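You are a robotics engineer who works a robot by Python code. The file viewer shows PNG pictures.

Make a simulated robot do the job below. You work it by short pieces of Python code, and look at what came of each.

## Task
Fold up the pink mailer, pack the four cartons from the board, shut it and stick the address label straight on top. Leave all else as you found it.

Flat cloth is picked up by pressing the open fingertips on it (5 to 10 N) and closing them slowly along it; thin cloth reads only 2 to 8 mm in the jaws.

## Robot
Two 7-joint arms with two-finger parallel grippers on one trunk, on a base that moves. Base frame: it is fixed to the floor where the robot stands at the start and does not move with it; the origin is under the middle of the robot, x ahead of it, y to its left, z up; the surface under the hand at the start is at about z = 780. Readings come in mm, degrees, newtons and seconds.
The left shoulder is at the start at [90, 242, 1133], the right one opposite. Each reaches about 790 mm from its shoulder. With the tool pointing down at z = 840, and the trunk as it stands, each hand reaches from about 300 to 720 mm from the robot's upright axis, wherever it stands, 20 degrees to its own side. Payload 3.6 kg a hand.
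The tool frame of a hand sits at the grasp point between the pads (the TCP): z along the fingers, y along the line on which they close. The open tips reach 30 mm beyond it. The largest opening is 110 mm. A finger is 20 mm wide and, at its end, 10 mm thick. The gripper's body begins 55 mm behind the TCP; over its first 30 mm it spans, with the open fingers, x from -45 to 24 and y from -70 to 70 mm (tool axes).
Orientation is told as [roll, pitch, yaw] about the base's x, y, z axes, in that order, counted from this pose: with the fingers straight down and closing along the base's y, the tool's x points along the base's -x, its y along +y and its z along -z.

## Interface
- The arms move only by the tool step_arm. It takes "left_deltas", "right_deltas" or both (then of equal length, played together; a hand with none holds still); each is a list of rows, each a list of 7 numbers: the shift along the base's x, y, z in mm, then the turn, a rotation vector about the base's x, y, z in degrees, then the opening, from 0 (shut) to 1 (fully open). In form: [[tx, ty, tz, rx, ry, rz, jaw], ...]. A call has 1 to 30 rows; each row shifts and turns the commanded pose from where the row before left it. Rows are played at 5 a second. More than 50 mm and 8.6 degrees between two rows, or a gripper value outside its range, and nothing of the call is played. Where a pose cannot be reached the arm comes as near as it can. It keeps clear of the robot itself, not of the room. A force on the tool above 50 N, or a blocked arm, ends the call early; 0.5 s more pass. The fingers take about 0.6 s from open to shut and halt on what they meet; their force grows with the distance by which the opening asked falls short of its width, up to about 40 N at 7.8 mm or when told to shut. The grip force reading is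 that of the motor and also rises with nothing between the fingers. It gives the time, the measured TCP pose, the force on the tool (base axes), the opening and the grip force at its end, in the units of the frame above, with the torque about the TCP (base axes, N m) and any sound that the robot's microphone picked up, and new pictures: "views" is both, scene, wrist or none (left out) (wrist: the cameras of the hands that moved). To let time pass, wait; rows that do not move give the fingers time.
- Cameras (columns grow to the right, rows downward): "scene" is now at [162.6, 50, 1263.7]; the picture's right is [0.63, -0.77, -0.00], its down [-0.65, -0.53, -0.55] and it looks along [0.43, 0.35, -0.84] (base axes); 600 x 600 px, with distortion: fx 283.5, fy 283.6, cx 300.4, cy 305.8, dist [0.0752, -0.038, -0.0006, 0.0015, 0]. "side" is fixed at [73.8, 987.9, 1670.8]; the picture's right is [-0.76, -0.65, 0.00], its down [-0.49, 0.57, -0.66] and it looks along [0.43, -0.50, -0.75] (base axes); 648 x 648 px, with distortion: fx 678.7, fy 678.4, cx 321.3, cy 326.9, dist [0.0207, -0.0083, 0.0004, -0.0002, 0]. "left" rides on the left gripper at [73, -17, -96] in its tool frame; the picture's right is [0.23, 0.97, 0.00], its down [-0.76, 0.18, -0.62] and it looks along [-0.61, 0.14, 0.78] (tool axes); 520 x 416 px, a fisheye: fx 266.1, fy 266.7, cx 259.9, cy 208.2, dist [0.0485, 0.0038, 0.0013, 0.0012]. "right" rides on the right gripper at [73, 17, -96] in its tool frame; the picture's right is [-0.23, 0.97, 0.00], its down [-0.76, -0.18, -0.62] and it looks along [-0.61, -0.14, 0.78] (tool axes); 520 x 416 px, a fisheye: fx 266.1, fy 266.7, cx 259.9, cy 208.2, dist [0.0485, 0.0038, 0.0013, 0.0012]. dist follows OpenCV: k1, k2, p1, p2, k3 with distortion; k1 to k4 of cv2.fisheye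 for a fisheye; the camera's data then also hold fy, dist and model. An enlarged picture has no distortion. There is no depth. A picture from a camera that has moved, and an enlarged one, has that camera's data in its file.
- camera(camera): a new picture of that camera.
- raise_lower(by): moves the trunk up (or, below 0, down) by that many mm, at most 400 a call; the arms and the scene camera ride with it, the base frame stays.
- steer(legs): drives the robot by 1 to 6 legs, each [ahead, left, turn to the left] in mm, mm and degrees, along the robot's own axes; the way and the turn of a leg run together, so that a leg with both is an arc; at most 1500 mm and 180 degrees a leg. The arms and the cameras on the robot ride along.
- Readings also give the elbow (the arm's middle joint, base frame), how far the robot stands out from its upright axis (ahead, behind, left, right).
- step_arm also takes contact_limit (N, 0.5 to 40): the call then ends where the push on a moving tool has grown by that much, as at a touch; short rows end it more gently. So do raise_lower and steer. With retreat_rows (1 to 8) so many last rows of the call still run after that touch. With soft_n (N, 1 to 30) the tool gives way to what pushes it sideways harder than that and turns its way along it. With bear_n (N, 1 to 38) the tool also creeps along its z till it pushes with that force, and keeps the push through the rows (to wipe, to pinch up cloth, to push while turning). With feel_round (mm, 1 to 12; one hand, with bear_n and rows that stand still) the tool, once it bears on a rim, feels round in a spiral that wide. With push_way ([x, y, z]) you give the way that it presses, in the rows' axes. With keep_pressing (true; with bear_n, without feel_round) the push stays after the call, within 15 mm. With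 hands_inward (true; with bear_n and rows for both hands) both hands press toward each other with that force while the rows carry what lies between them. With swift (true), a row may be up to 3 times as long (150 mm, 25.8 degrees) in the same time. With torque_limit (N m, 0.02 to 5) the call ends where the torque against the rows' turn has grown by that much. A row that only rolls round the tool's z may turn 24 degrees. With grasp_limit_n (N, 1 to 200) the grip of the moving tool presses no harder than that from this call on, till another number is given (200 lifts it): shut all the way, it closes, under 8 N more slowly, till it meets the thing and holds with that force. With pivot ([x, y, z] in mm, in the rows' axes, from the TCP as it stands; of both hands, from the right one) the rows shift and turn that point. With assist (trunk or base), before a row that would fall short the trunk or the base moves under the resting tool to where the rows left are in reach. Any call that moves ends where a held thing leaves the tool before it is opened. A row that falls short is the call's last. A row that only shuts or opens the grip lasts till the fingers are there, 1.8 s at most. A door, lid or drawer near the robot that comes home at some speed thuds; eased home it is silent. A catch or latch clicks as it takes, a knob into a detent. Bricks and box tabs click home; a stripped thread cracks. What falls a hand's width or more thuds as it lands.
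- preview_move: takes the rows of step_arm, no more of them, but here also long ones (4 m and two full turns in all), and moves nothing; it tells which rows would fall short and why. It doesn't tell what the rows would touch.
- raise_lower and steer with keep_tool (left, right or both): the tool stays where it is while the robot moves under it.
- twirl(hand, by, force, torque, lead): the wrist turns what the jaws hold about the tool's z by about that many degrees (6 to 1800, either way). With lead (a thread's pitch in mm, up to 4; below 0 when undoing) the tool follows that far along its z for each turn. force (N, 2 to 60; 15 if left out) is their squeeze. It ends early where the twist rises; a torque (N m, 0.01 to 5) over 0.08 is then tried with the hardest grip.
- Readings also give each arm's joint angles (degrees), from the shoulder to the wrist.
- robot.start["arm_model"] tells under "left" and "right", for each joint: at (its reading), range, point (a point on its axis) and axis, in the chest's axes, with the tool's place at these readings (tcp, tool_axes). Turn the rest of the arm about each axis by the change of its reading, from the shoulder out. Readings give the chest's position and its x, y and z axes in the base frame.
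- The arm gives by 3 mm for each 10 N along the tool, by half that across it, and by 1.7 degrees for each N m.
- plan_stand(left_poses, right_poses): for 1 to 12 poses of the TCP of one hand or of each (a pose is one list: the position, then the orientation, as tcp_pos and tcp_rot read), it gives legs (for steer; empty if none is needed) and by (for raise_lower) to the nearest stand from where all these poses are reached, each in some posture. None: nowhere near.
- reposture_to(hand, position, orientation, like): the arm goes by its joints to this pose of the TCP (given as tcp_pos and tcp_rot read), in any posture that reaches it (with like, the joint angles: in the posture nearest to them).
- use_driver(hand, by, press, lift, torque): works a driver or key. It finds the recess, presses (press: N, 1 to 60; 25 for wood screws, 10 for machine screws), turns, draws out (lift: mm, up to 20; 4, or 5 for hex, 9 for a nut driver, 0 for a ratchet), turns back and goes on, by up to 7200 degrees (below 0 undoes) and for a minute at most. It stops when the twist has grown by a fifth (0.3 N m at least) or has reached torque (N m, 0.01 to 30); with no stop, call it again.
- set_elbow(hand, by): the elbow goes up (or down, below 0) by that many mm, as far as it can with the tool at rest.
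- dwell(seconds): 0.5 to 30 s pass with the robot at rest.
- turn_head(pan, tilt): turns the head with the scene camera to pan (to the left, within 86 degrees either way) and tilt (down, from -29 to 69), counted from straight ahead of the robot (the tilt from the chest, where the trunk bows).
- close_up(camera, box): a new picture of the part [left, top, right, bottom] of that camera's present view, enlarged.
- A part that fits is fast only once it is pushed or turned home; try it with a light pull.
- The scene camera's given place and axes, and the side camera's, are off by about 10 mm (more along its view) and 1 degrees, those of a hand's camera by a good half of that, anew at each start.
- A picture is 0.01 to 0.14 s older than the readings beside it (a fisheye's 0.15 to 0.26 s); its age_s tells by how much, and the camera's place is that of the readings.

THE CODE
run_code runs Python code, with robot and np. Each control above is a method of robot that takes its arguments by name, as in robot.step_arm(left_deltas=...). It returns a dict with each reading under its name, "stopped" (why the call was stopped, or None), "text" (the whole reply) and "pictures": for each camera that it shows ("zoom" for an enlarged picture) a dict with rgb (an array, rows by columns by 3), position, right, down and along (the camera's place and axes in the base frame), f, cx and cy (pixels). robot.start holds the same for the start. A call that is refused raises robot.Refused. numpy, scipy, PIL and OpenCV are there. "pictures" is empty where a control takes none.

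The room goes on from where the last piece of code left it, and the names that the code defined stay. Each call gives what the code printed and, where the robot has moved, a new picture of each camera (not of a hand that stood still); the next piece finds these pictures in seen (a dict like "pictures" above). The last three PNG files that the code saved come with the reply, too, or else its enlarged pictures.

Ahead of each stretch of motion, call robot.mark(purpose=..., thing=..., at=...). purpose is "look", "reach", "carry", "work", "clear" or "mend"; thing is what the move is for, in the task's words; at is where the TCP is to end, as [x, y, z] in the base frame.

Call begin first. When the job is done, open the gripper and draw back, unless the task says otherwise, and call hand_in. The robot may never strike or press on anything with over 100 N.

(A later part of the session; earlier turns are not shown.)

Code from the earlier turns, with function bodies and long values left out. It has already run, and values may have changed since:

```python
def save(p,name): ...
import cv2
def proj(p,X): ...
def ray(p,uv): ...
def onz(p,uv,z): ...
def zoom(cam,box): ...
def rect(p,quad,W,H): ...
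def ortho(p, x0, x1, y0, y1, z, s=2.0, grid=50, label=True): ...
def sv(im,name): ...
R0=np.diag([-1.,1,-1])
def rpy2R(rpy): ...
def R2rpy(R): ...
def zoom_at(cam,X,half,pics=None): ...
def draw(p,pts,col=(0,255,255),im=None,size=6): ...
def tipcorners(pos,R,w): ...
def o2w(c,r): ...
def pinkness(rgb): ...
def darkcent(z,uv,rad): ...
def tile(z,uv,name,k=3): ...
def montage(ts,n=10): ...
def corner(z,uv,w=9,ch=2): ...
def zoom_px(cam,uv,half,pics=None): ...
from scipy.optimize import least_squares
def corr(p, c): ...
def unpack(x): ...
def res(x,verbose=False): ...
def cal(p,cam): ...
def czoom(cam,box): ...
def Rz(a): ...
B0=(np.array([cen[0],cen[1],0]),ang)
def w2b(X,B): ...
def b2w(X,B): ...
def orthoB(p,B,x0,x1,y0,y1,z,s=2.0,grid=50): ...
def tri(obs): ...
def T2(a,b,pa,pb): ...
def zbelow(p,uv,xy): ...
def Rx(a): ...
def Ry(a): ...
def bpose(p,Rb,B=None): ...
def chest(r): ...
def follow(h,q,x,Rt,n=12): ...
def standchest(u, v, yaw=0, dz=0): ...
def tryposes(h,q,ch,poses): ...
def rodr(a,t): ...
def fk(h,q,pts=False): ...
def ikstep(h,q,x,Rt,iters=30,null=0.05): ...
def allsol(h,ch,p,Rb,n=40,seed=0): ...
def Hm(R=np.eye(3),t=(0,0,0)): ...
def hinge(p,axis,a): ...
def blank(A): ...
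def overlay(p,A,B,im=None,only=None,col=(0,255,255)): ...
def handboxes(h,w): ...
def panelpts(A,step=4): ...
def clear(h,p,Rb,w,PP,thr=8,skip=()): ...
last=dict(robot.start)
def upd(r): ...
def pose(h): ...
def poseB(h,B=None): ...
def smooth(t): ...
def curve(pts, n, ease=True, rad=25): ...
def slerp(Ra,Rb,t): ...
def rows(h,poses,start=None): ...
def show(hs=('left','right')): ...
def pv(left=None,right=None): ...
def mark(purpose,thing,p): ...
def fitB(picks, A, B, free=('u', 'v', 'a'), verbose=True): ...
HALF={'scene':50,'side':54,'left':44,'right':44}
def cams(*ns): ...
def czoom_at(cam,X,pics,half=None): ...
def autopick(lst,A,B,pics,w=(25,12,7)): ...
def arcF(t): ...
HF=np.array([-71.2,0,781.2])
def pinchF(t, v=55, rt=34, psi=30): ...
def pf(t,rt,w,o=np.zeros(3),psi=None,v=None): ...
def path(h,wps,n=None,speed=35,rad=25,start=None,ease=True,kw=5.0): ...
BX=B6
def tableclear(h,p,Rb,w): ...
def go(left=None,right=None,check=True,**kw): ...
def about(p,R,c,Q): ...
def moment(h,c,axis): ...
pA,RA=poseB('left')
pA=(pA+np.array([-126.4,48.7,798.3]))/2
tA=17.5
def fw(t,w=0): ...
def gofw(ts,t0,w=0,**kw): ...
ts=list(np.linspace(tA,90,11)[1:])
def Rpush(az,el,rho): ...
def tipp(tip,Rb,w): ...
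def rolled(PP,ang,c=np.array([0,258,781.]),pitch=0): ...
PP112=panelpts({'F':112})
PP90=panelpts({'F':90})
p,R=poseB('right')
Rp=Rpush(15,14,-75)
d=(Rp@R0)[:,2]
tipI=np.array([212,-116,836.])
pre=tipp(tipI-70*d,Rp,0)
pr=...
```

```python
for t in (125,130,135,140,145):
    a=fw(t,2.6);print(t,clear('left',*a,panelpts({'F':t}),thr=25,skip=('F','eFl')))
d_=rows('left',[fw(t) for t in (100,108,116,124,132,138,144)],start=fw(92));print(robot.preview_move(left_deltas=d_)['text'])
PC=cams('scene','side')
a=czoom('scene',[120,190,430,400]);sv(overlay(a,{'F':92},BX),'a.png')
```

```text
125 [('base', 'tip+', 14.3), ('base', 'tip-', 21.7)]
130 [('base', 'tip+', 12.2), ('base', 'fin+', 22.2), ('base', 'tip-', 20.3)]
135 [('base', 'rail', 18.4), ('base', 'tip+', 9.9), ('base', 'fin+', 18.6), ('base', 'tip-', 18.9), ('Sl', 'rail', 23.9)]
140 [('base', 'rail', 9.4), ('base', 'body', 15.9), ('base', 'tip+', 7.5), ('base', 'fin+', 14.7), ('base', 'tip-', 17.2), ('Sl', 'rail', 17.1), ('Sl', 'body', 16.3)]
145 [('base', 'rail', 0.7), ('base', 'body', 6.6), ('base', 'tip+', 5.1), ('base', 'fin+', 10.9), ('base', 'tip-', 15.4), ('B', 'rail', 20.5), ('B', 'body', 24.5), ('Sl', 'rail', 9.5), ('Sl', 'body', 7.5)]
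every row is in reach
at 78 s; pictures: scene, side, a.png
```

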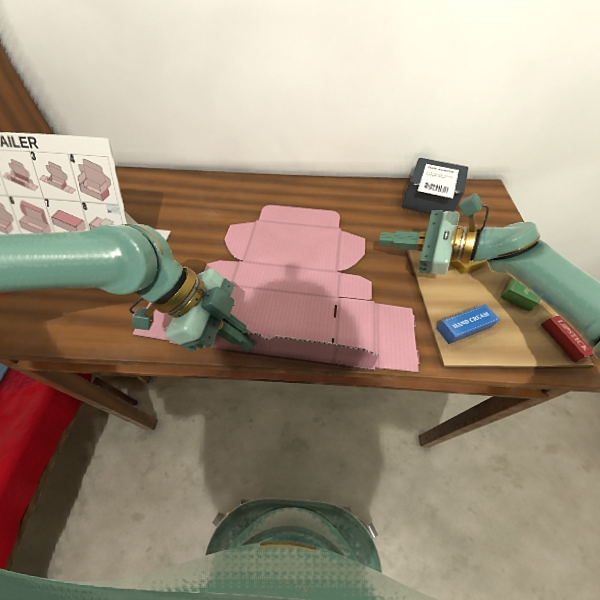

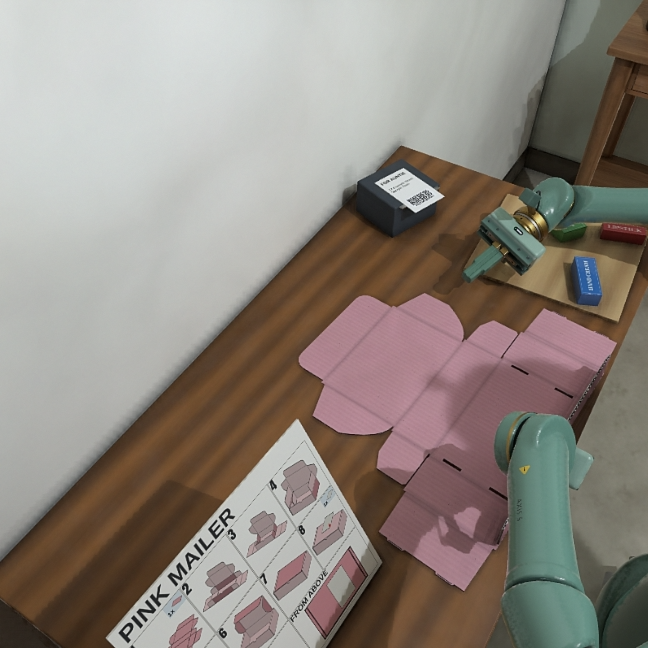

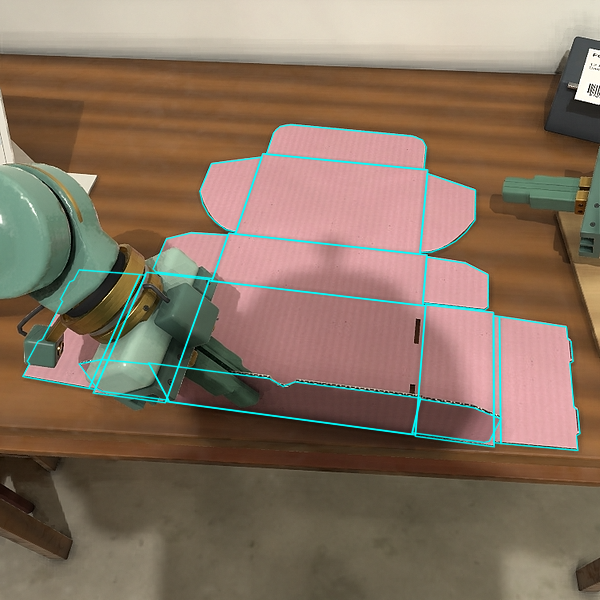

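```python
mark('work','pink mailer front wall',fw(135)[0])
gofw([98,106,114,122,129,134,134,134,134,134],92)
gofw([128,120,112,104,97,92,92,92,92,92,92],134)
upd(robot.dwell(seconds=1));show(['left']);print('M',moment('left',HF,(0,1,0)))
```

```text
None []
left pos [-29.   48.6 823.9] rpy [-50.2 -24.3 -64. ] F [0.9 1.4 3.8] T [-0.   -0.06 -0.05] w 2.9 g 39.9 q [ 81.  30. -95.  72. 162. -99. -18.]
right pos [ 184.9 -210.3  850.9] rpy [ 47.6  68.7 -55.3] F [ 0.1 -0.   0. ] T [-0.03  0.03  0.  ] w 0.2 g 30.9 q [  59.   35.  -55.   58.  -59.   63. -126.]
M -0.182
None []
left pos [-67.9  47.2 840.6] rpy [ -3.2 -34.9 -88.1] F [1.2 0.4 5.7] T [ 0.09 -0.1   0.03] w 2.9 g 40.1 q [ 74.  50. -84. 117. 107. -65. -17.]
right pos [ 184.7 -210.4  850.9] rpy [ 47.6  68.7 -55.3] F [ 0.2  0.8 -0.3] T [ 0.04  0.01 -0.01] w 0.2 g 31.1 q [  59.   35.  -55.   57.  -59.   63. -127.]
M -0.042
left pos [-68.   47.2 840.6] rpy [ -3.2 -34.9 -88.1] F [1.1 0.4 5.5] T [ 0.07 -0.06  0.02] w 2.9 g 40.3 q [ 74.  50. -84. 116. 107. -65. -17.]
M -0.015
at 84 s; pictures: scene, side
```

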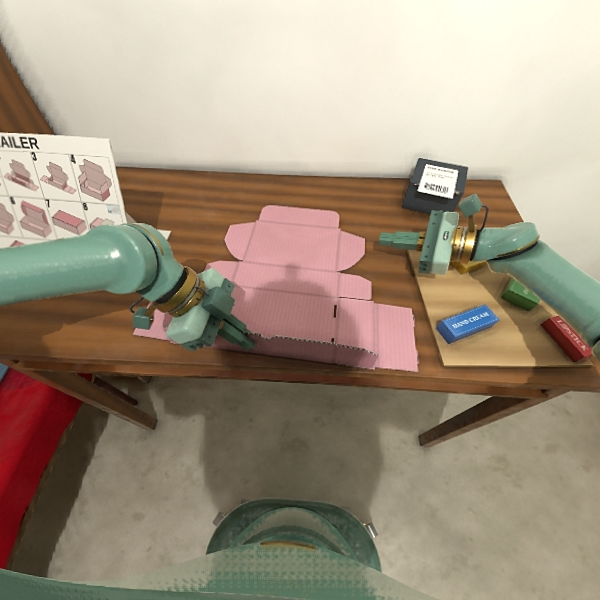

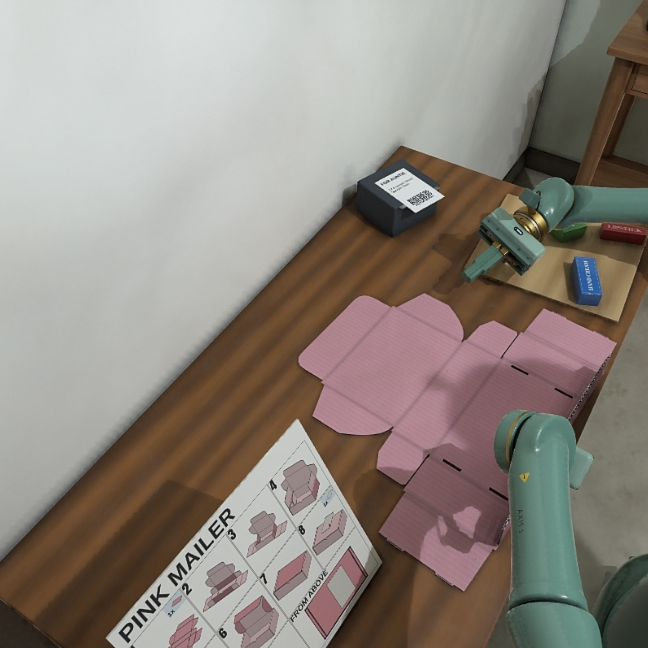

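```python
pP,RP_=poseB('left');cR_=np.array([0,259,780.])
def rollp(a,dz=1.5): 
    p,R=about(pP,RP_,cR_,Rx(-a));return (p+[0,0,dz],R,0)
mark('carry','pink mailer',rollp(13)[0])
go(left=[rollp(a) for a in(1,3,6,9,11.5,13,13)])
a=czoom('scene',[180,150,460,380]);save(a,'a.png')
```

```text
t 86.2 stopped None ["left joints allow a turn about the tool's z of: [150.0, -250.0]"]
left pos [-68.7  68.3 887.2] rpy [ -3.8 -47.3 -88. ] F [ 0.5 -0.4  0.7] T [ 0.16 -0.07  0.  ] w 2.9 g 40.1 q [ 70.  58. -76. 118. 122. -61. -33.]
at 86 s; pictures: scene, left, side, a.png
```

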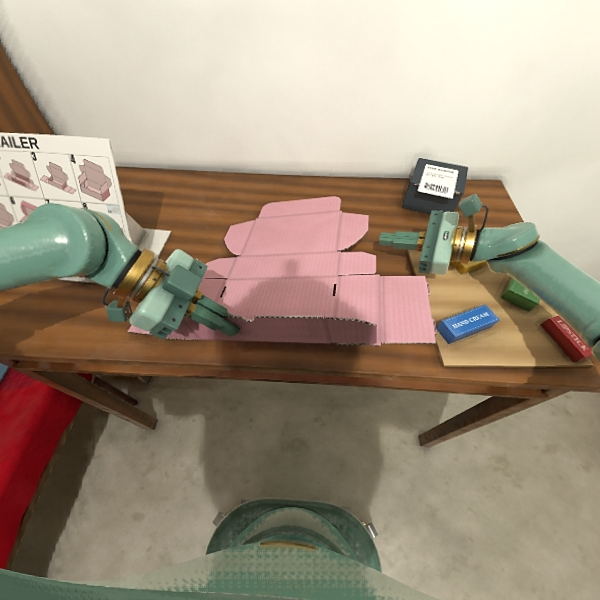

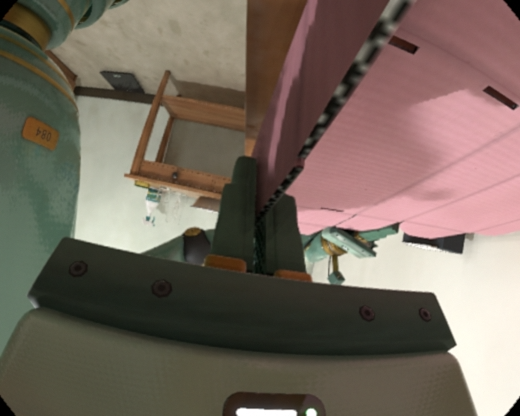

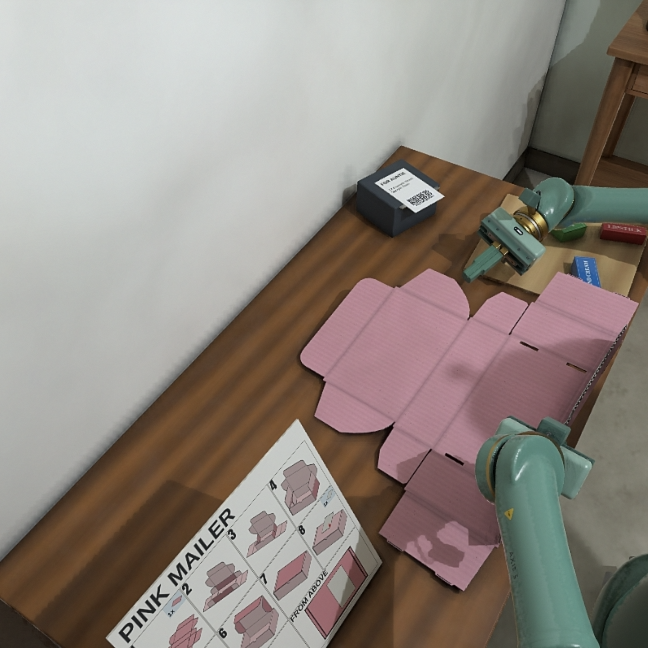

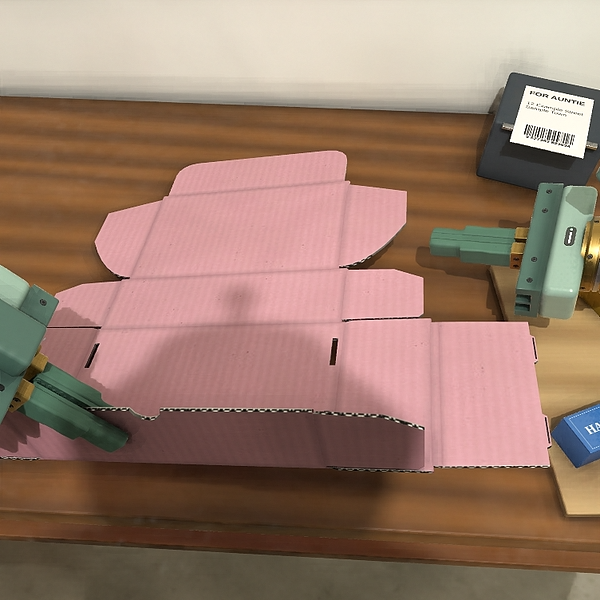

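```python
PC=cams('scene','side','right')
def tri2(name,d,w=(12,7)):
    obs=[];ts=[]
    for cam,uv in d.items():
        z,u=zoom_px(cam,uv,HALF[cam],{cam:PC[cam]})
        z=cal(z,cam)
        for ww in w:u=corner(z,u,ww)
        obs.append((z,u));ts.append(tile(z,u,name+cam[:2],1))
    X,e=tri(obs);print(name,w2b(X,BX).round(1),round(e,1));return w2b(X,BX),ts
RAW={n:robot.camera(camera=n)['pictures'][n] for n in('scene','side','right','left')}
def tri2(name,d,w=(12,7)):
    obs=[];ts=[]
    for cam,uv in d.items():
        z,u=zoom_px(cam,uv,HALF[cam],RAW);z=cal(z,cam)
        for ww in w:u=corner(z,u,ww)
        obs.append((z,u));ts.append(tile(z,u,name+cam[:2],1))
    X,e=tri(obs);print(name,w2b(X,BX).round(1),round(e,1));return w2b(X,BX),ts
T_=[]
for n,d_ in [('dr6',{'scene':(369,214),'side':(428,268)}),('eBr3',{'scene':(376,255),'side':(505,292)}),('Ir2',{'scene':(427,277),'side':(558,272)}),('dl6',{'scene':(230,225),'side':(315,415)})]:
    X,ts=tri2(n,d_);T_+=ts
sv(montage(T_,8),'a.png');save(PC['right'],'b.png')
```

```text
dr6 [ 250.5 -157.8  850.6] 0.1
eBr3 [ 116.3 -169.   866.4] 1.0
Ir2 [  64.7 -246.6  883.3] 0.2
dl6 [251.3 163.1 782.2] 0.2
at 86 s; pictures: a.png, b.png
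```

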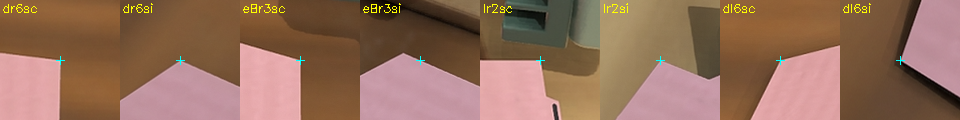

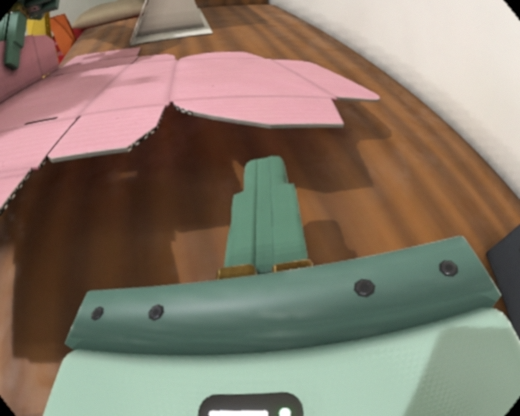

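```python
d=(Rp@R0)[:,2];tipI=np.array([212,-111,820.]);a_in=tipp(tipI,Rp,0)
print(tableclear('right',*a_in))
pr=path('right',[tipp(tipI-66*d,Rp,0),a_in],n=7,rad=10)
mark('reach','pink mailer lid',a_in[0])
go(right=pr,contact_limit=None) if False else go(right=pr)
save(czoom('right',[130,40,400,300]),'a.png')
```

```text
(np.float64(6.8), 'body')
t 88.1 stopped None ["right joints allow a turn about the tool's z of: [340.0, -40.0]"]
right pos [ 203.3 -139.9  827. ] rpy [ 46.   69.4 -57.1] F [0.3 0.1 0. ] T [ 0.02 -0.01  0.01] w 0.2 g 31.6 q [  63.   22.  -56.   44.  -60.   61. -129.]
at 88 s; pictures: scene, right, side, a.png
```

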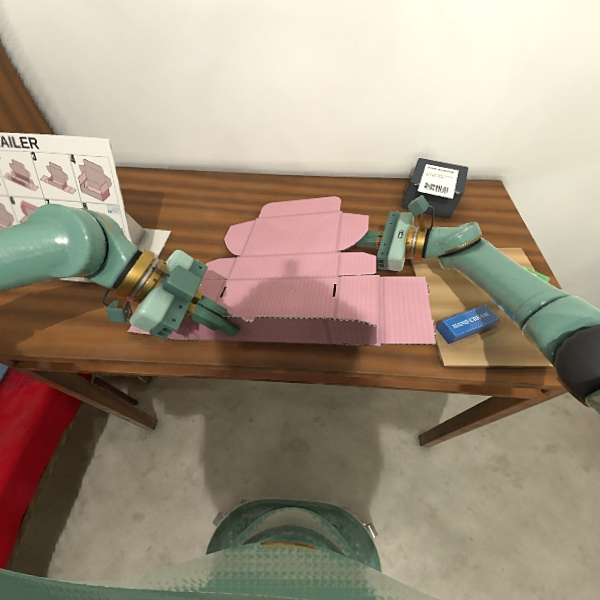

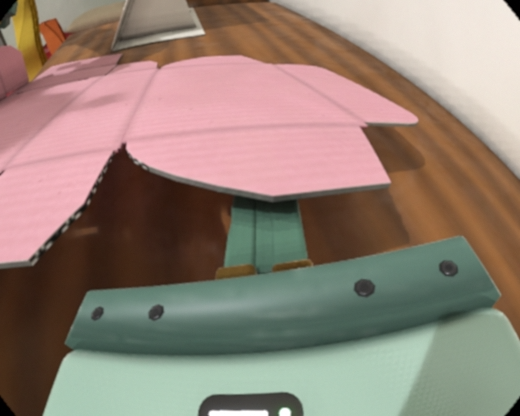

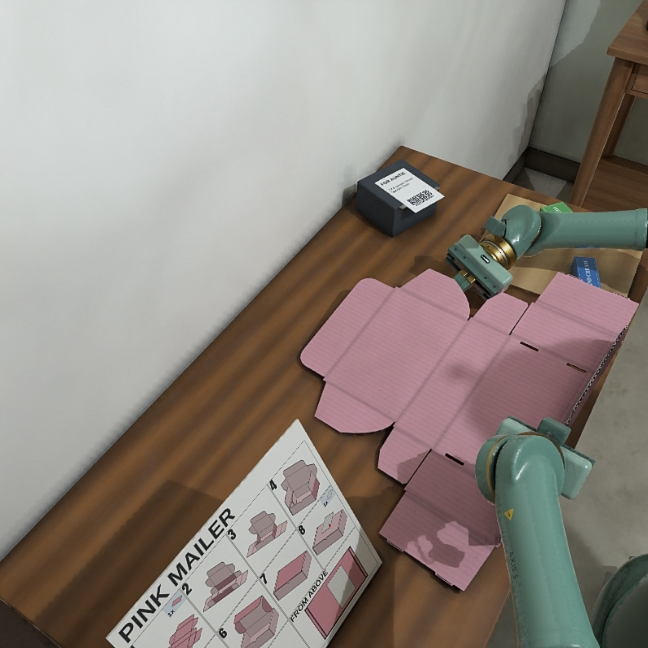

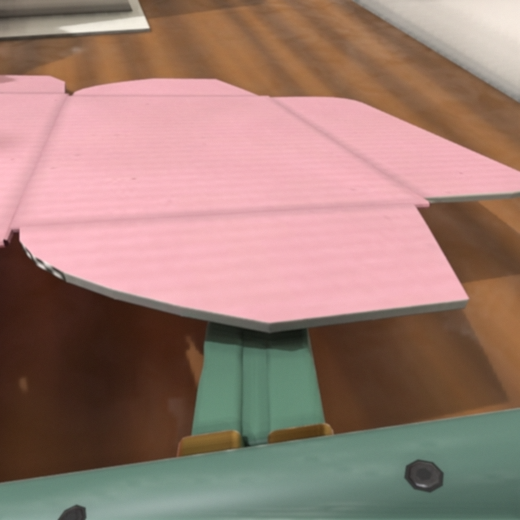

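```python
mark('carry','pink mailer',rollp(0)[0])
pl=[rollp(a) for a in(12,9.5,6.5,3.5,1.2,0)]
p0,R0_,_=pl[-1]
pl+=[(p0,R0_,35),(p0+[0,0,2],R0_,70)]
go(left=pl)
save(czoom('scene',[120,170,460,400]),'a.png')
```

```text
t 90.2 stopped None ["left joints allow a turn about the tool's z of: [160.0, -230.0]"]
left pos [-68.7  46.8 843.4] rpy [ -3.2 -35.6 -87.8] F [ 0.3 -0.  -0.7] T [-0.01  0.02  0.01] w 69.5 g 0.0 q [ 75.  50. -85. 117. 107. -64. -17.]
at 90 s; pictures: scene, left, side, a.png
```

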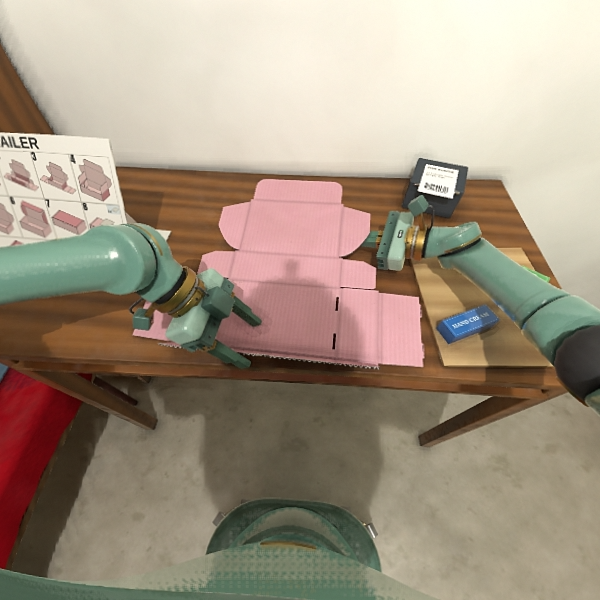

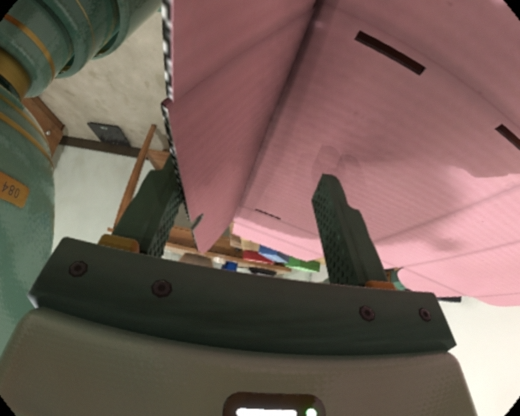

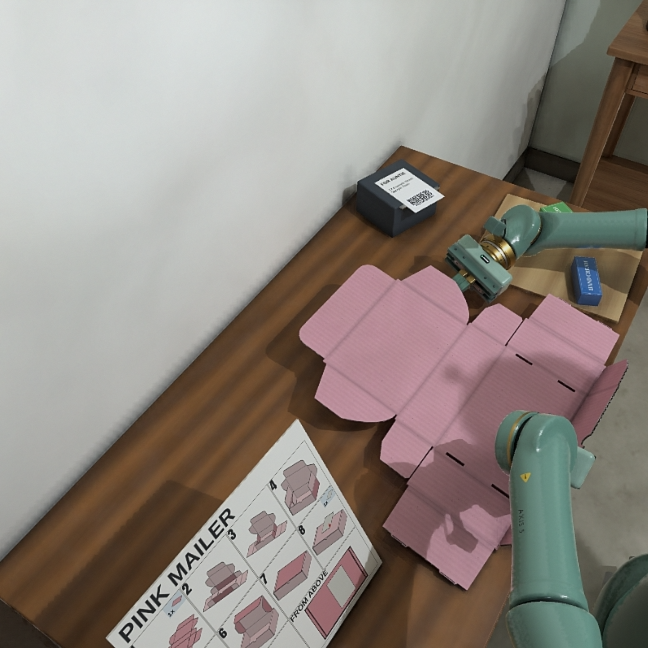

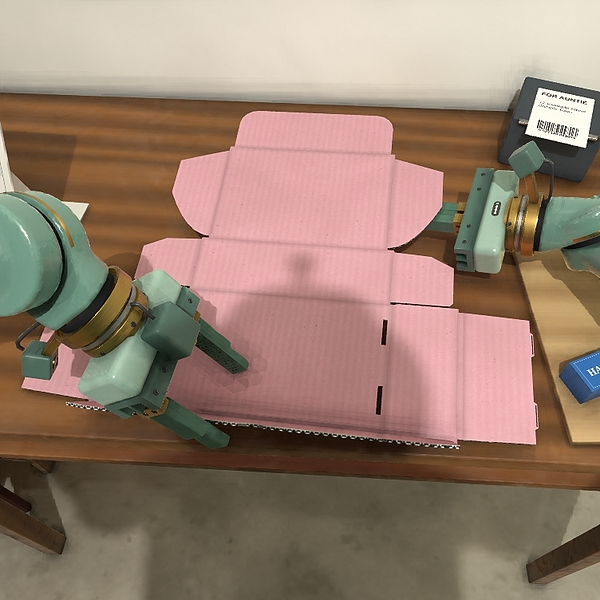

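```python
p,R=poseB('left')
RH=Rx(-20)@Rz(-90)
pl=path('left',[(p+[-6,4,44],R,74),((2,14,892),RH,74),((2,10,838),RH,74)],rad=22,n=9)
pl+=[(np.array([2,10,z]),RH,74) for z in(830,823,818,816)]
mark('work','pink mailer',[2,10,814])
go(left=pl)
p,R=poseB('left')
go(left=[(p,R,74)]*4,bear_n=22,keep_pressing=True,push_way=[0,0,-1]);show(['right'])
save(czoom('scene',[120,170,460,400]),'a.png')
```

```text
t 93.2 stopped None ["left joints allow a turn about the tool's z of: [170.0, -210.0]"]
left pos [  2.4   8.7 819.3] rpy [  0.5 -20.  -90.2] F [-0.3 -1.5  5.9] T [-0.   -0.18  0.03] w 73.8 g 0.0 q [ 82.  31. -90. 100. 102. -76.  -6.]
t 94.3 stopped None ["left joints allow a turn about the tool's z of: [160.0, -180.0]"]
left pos [  3.7   9.5 813.8] rpy [  0.2 -19.9 -90. ] F [ 1.   2.9 23.6] T [0.04 0.27 0.  ] w 73.8 g 0.2 q [ 82.  31. -90.  99. 103. -76.  -7.]
right pos [ 204.6 -138.9  827.1] rpy [ 46.2  69.5 -56.9] F [ 1.  -0.3 -2.1] T [-0.   -0.05 -0.02] w 0.2 g 31.8 q [  63.   22.  -56.   44.  -60.   61. -129.]
at 94 s; pictures: scene, left, side, a.png
```

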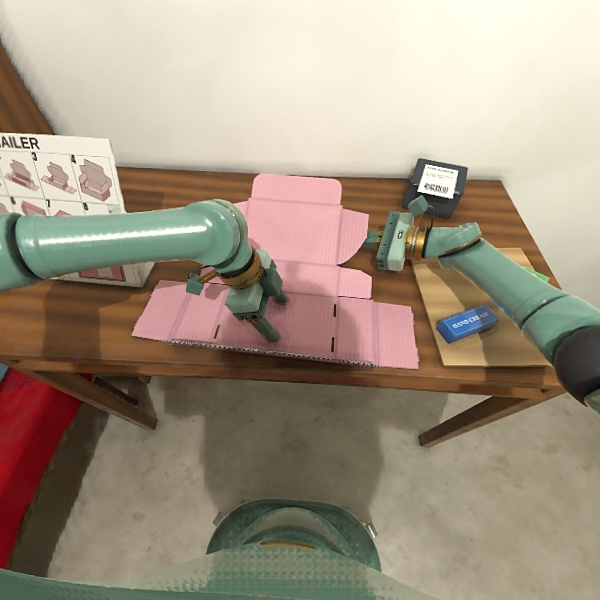

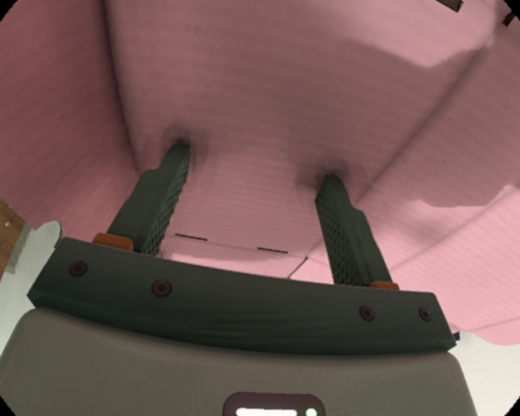

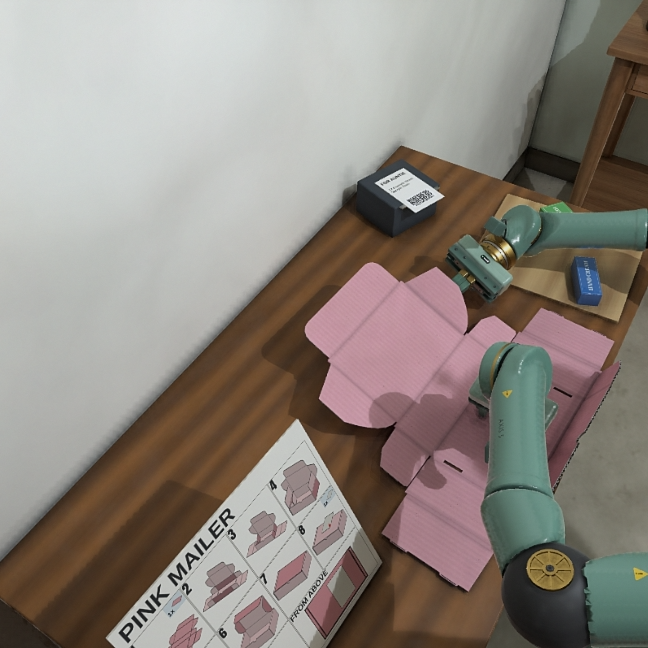

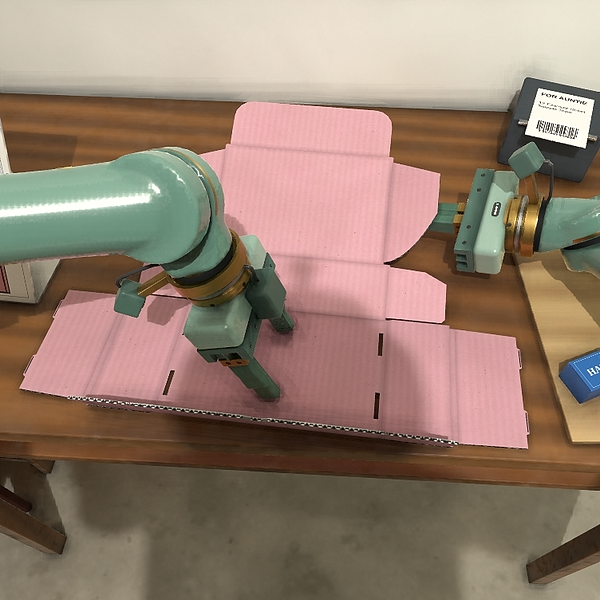

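```python
def masks(p):
    a=cv2.GaussianBlur(np.asarray(p['rgb']).astype(np.float32),(0,0),0.8);r,g,b=a[...,0],a[...,1],a[...,2];s=r+g+b+1e-3
    pink=((r-g)/s>0.045)&((b-g)/s>-0.022)&((r-g)/s<0.26)&(s>70)
    pink=cv2.morphologyEx(pink.astype(np.uint8),cv2.MORPH_OPEN,np.ones((3,3),np.uint8))>0
    rob=((g-r)/s>0.0)|((np.abs(r-g)/s<0.02)&((b-g)/s>-0.01)&(s<330))
    rob=cv2.morphologyEx(rob.astype(np.uint8),cv2.MORPH_OPEN,np.ones((3,3),np.uint8))
    rob=cv2.dilate(rob,np.ones((7,7),np.uint8))>0
    return pink,rob
def silfit(pics,A,B,free,picks=(),iters=7,verbose=True,prior=0.02):
    data=[]
    for p in pics:
        pink,rob=masks(p)
        pm=cv2.morphologyEx(pink.astype(np.uint8),cv2.MORPH_CLOSE,np.ones((3,3),np.uint8))
        sd_=cv2.distanceTransform(1-pm,cv2.DIST_L2,5)-cv2.distanceTransform(pm,cv2.DIST_L2,5)
        bd=(cv2.dilate(pm,np.ones((3,3),np.uint8))>0)&(pm==0)
        data.append((p,cv2.GaussianBlur(sd_,(0,0),1),rob,bd))
    from scipy.ndimage import map_coordinates
    def unp(x):
        d=dict(zip(free,x));A2=dict(A)
        for k in free:
            if k not in('u','v','a','z'):A2[k]=A.get(k,0)+d[k]
        return A2,(B[0]+Rz(B[1])@np.array([d.get('u',0),d.get('v',0),d.get('z',0)]),B[1]+d.get('a',0))
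    G0=blank({});idx=[]
    for n,poly in G0.items():
        for i in range(len(poly)):
            L=np.linalg.norm(poly[(i+1)%len(poly)]-poly[i]);m=max(1,int(L/7))
            idx+=[(n,i,(k+.5)/m) for k in range(m)]
    names_=list(G0);off=np.cumsum([0]+[len(G0[n]) for n in names_]);o=dict(zip(names_,off))
    i0=np.array([o[n]+i for n,i,t in idx]);i1=np.array([o[n]+(i+1)%len(G0[n]) for n,i,t in idx]);tt=np.array([t for _,_,t in idx])[:,None]
    def pts(x):
        A2,B2=unp(x);G=blank(A2);V=b2w(np.vstack([G[n] for n in names_]),B2);return V[i0]*(1-tt)+V[i1]*tt,G,B2
    x=np.zeros(len(free))
    for it in range(iters):
        W,G,B2=pts(x);sel=[]
        for p,sd_,rob,bd in data:
            H,Wd=sd_.shape;m=np.zeros((H,Wd),np.uint8)
            for n in G: cv2.fillPoly(m,[np.round(proj(p,b2w(G[n],B2))).clip(-5000,5000).astype(np.int32)],1)
            m=cv2.morphologyEx(m,cv2.MORPH_CLOSE,np.ones((9,9),np.uint8));er=cv2.erode(m,np.ones((5,5),np.uint8))
            uv=proj(p,W);ok=(uv[:,0]>3)&(uv[:,0]<Wd-4)&(uv[:,1]>3)&(uv[:,1]<H-4);u=np.clip(np.round(uv).astype(int),0,[Wd-1,H-1])
            dn=cv2.distanceTransform((~(bd&~rob)).astype(np.uint8),cv2.DIST_L2,5);dr=cv2.distanceTransform((~(bd&rob)).astype(np.uint8),cv2.DIST_L2,5)
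            ok&=(er[u[:,1],u[:,0]]==0)&~rob[u[:,1],u[:,0]]&(dn[u[:,1],u[:,0]]<dr[u[:,1],u[:,0]])
            sel.append(np.where(ok)[0])
        def rs(x):
            W,G,B2=pts(x);out=[]
            for (p,sd_,rob,bd),s in zip(data,sel):
                uv=proj(p,W[s]);sc=((W[s]-p['position'])@p['along'])/p['f']
                out.append(map_coordinates(sd_,[uv[:,1],uv[:,0]],order=1,mode='nearest')*sc)
            for p,uv,n,i in picks:
                X=b2w(G[n][i] if n else np.array(i,float),B2);d=X-p['position'];r_=ray(p,uv)[0];out.append(3*(d-(d@r_)*r_))
            return np.concatenate(out+[x*prior])
        s=least_squares(rs,x,loss='cauchy',f_scale=[8,5,3,2,1.2,1,1,1,1,1][it],diff_step=None,jac=lambda x:np.stack([(rs(x+0.2*e)-rs(x-0.2*e))/0.4 for e in np.eye(len(x))],1),max_nfev=8);x=s.x
    A2,B2=unp(x)
    if verbose:
        sg=np.sqrt(np.diag(np.linalg.inv(s.jac.T@s.jac)))
        print('fit',{k:round(float(A2[k] if k in A2 else v),1) for k,v in zip(free,x)},'sd',sg.round(1),'med',np.median(np.abs(s.fun)).round(2),'B in B0',w2b(B2[0],B0).round(1),round(B2[1]-B0[1],2))
    return A2,B2
def look(A,B,free,sbox=(120,130,460,420),dbox=(270,220,648,600),extra=(),picks=(),name='a.png',it=7):
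    ps=[czoom('scene',sbox),czoom('side',dbox)]+list(extra)
    A2,B2=silfit(ps,A,B,free,picks=picks,iters=it) if free else (A,B)
    ims=[overlay(p,A2,B2) for p in ps[:2]];H=max(i.shape[0] for i in ims)
    sv(np.hstack([np.pad(i,((0,H-i.shape[0]),(0,0),(0,0))) for i in ims]),name)
    return A2,B2,ps
AX,B7,ps=look({'F':72,'B':24},BX,('u','v','a','F','B','L','dr','T'))
```

```text
fit {'u': 2.0, 'v': 0.4, 'a': 1.1, 'F': 70.6, 'B': 17.3, 'L': 5.1, 'dr': 20.5, 'T': 0.8} sd [0.1 0.1 0.  0.2 0.5 0.9 1.  0.8] med 0.65 B in B0 [-82.1   4.9   0. ] -3.81
at 94 s; pictures: a.png
```

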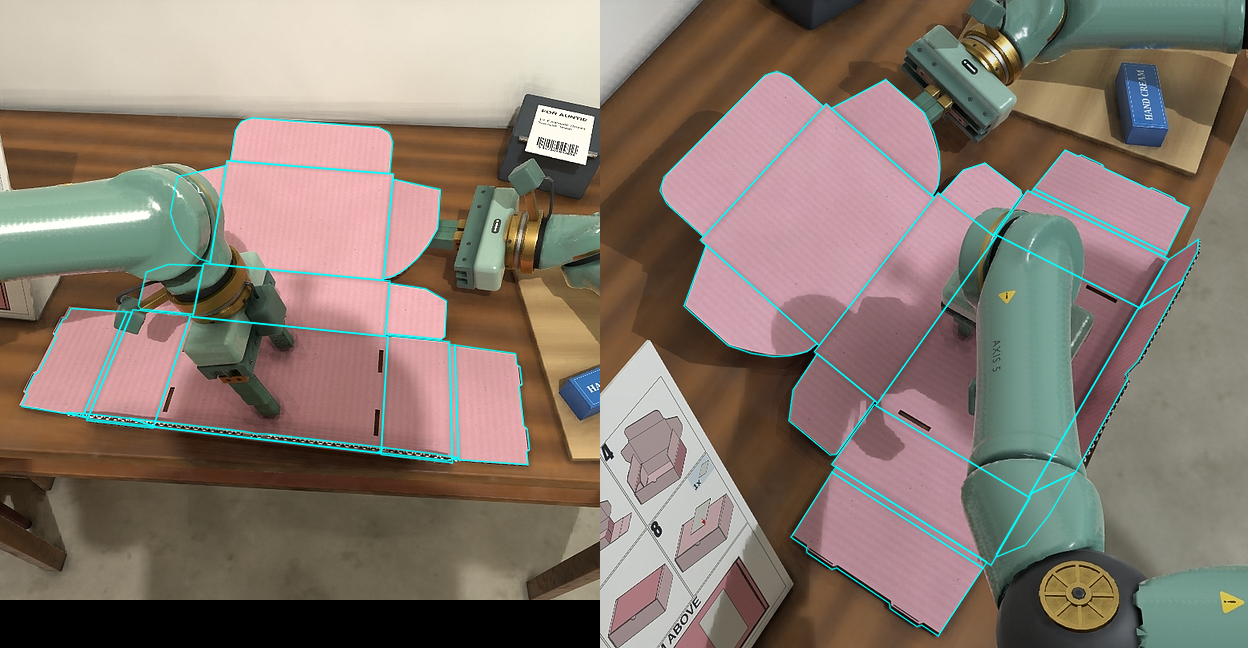

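```python
BX=B7
HB=np.array([71.7,0,782.])
p,R=poseB('right');tip0=p+30*(R@R0)[:,2];print(tip0,np.hypot(tip0[0]-HB[0],tip0[2]-HB[2]),np.degrees(np.arctan2(tip0[2]-HB[2],tip0[0]-HB[0])))
def pushB(phi,r=143):
    s=np.clip((phi-15)/60,0,1);s2=np.clip((phi-85)/55,0,1)
    Rb=Rpush(14-22*s+6*s2,14+14*s2,-75-15*s)
    tip=HB+np.array([r*np.cos(np.radians(phi)),tip0[1]+(-101-tip0[1])*s,r*np.sin(np.radians(phi))])
    return tipp(tip,Rb,0)
for phi in(30,45,60,70,90,110,130,145):
    th=phi+5.5;PP=panelpts({'F':71,'B':th-2,'L':4,'dr':10})
    print(phi,clear('right',*pushB(phi),PP,thr=12,skip=('L',)),'| holder',clear('left',*poseB('left'),74,PP,thr=15,skip=('base',)) if phi<=70 else clear('left',*tipp([0,215,785],Rx(-25)@Rz(-90),96),PP,thr=15,skip=('Il','Ml','Sl')))
pr=[pushB(a) for a in (18,23,30,38,46,54,61,66,69,70,70,70,70)]
mark('work','pink mailer back wall',pr[-1][0])
go(right=pr)
AX,_,ps=look({'F':71,'B':73,'L':4,'dr':10},BX,('u','v','a','F','B','L','dr'))
```

```text
[ 207.95 -115.2   819.83] 141.40529553545673 15.51651253137827
30 [('dr', 'tip+', 4.5), ('dr', 'fin+', -0.0), ('dr', 'tip-', 0.4), ('dr', 'fin-', -4.9)] | holder []
45 [('dr', 'tip+', 7.6), ('dr', 'fin+', 6.1), ('dr', 'tip-', 0.6), ('dr', 'fin-', -3.1)] | holder []
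60 [('dr', 'tip+', 9.9), ('dr', 'fin+', 11.6), ('dr', 'tip-', 1.1), ('dr', 'fin-', -1.0), ('dr', 'brk-', 10.9)] | holder []
70 [('dr', 'tip+', 12.0), ('dr', 'tip-', 2.3), ('dr', 'fin-', 2.0)] | holder []
90 [('dr', 'tip-', 3.5), ('dr', 'fin-', 6.1)] | holder []
110 [('dr', 'tip+', 10.0), ('dr', 'tip-', 1.6), ('dr', 'fin-', 5.5)] | holder []
130 [('dr', 'tip+', 7.5), ('dr', 'tip-', 1.8), ('dr', 'fin-', 8.4)] | holder []
145 [('dr', 'tip+', 6.3), ('dr', 'tip-', 2.0), ('dr', 'fin-', 11.6)] | holder []
t 97.2 stopped None ["right joints allow a turn about the tool's z of: [320.0, -60.0]"]
right pos [ 123.5 -132.   924.9] rpy [  4.9  75.8 -78.9] F [2.3 0.  0.3] T [-0.03 -0.03 -0.06] w 0.2 g 30.7 q [  70.   32.  -63.   66.  -63.   76. -109.]
fit {'u': -0.4, 'v': -0.1, 'a': -0.0, 'F': 70.9, 'B': 72.1, 'L': 6.2, 'dr': 7.0} sd [0.1 0.1 0.  0.2 0.3 0.4 0.4] med 0.79 B in B0 [-82.5   4.8   0. ] -3.86
at 97 s; pictures: scene, right, side, a.png
```

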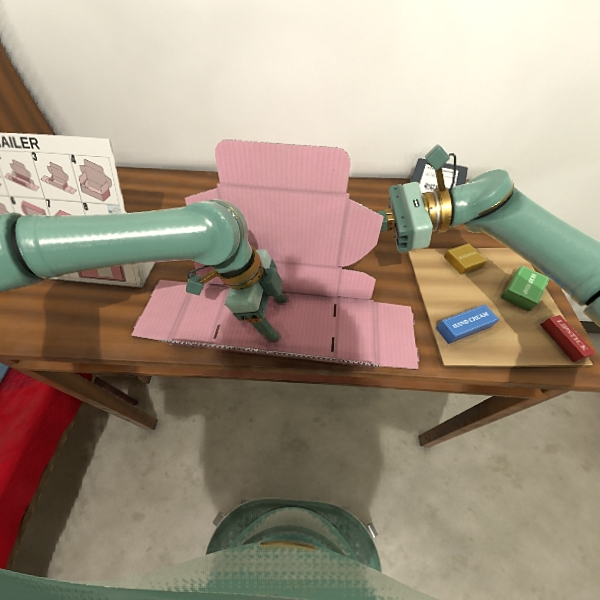

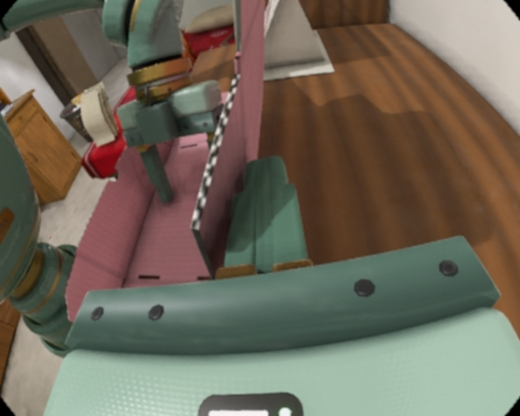

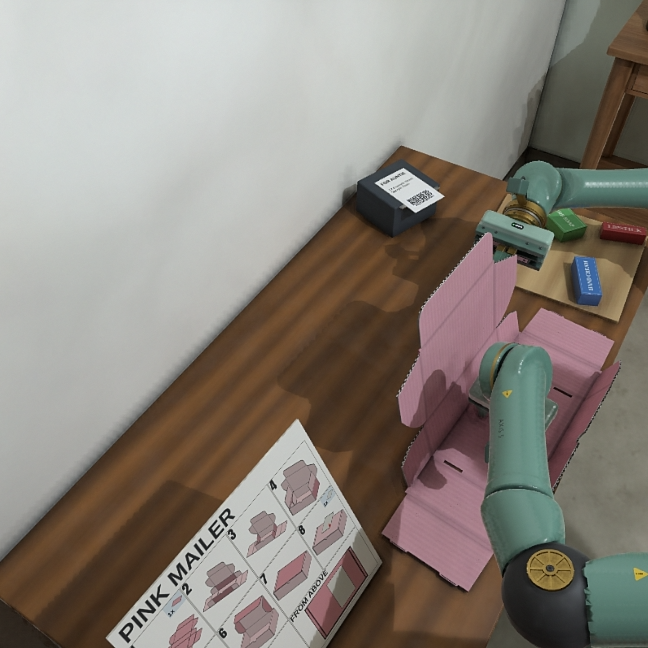

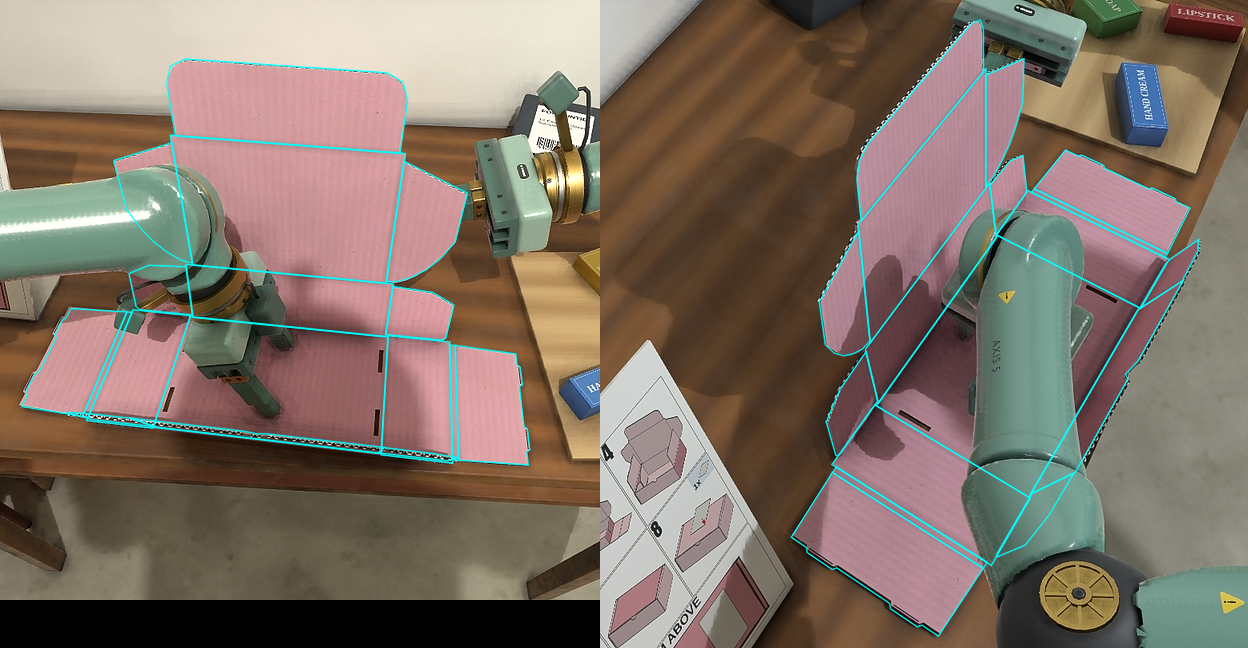

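```python
mark('work','pink mailer back wall',pushB(28)[0])
go(right=[pushB(a) for a in (66,58,49,40,33,28)])
AX,_,ps=look({'F':71,'B':33,'L':1,'dr':7},BX,('F','B','L','dr'))
RH2=Rx(-25)@Rz(-90);h2=tipp([0,216,789.5],RH2,94)
p,R=poseB('left')
pl=path('left',[(p+[0,6,22],R,76),(h2[0]+[0,-6,22],RH2,94),h2],rad=18,n=9)
mark('reach','pink mailer',h2[0])
go(left=pl)
p,R=poseB('left')
mark('work','pink mailer',p)
go(left=[(p,R,94)]*4,bear_n=27,keep_pressing=True,push_way=[0,0,-1])
AX,B8,ps=look(AX,BX,('u','v','a','F','B','L','dr'),name='b.png')
```

```text
t 99.3 stopped None ["right joints allow a turn about the tool's z of: [320.0, -40.0]"]
right pos [ 193.6 -142.9  855. ] rpy [ 39.   72.  -58.5] F [ 0.2 -0.4  0.3] T [-0.   -0.02  0.03] w 0.2 g 31.1 q [  67.   22.  -58.   41.  -62.   71. -128.]
fit {'F': 70.6, 'B': 37.0, 'L': 0.4, 'dr': 7.2} sd [0.1 0.4 0.6 1.2] med 0.73 B in B0 [-82.1   4.9   0. ] -3.81
t 101.5 stopped None ["left joints allow a turn about the tool's z of: [130.0, -240.0]"]
left pos [ -1.1 227.9 813.1] rpy [  0.  -25.3 -90.3] F [-2.7 -1.1 14.6] T [-0.07  0.17 -0.02] w 93.6 g 0.1 q [ 74.  60. -81.  95. 121. -77. -45.]
t 102.5 stopped None ["left joints allow a turn about the tool's z of: [130.0, -240.0]"]
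left pos [ -1.1 228.  812.9] rpy [  0.  -25.5 -90.4] F [-2.  -2.8 29. ] T [-0.2   0.38 -0.07] w 93.6 g 0.1 q [ 74.  60. -81.  95. 121. -77. -45.]
fit {'u': -2.9, 'v': 2.3, 'a': -0.4, 'F': 70.6, 'B': 34.4, 'L': 1.8, 'dr': 9.4} sd [0.1 0.1 0.  0.2 0.5 0.6 1. ] med 0.74 B in B0 [-84.9   7.3   0. ] -4.24
at 103 s; pictures: scene, right, left, side, a.png, b.png
```

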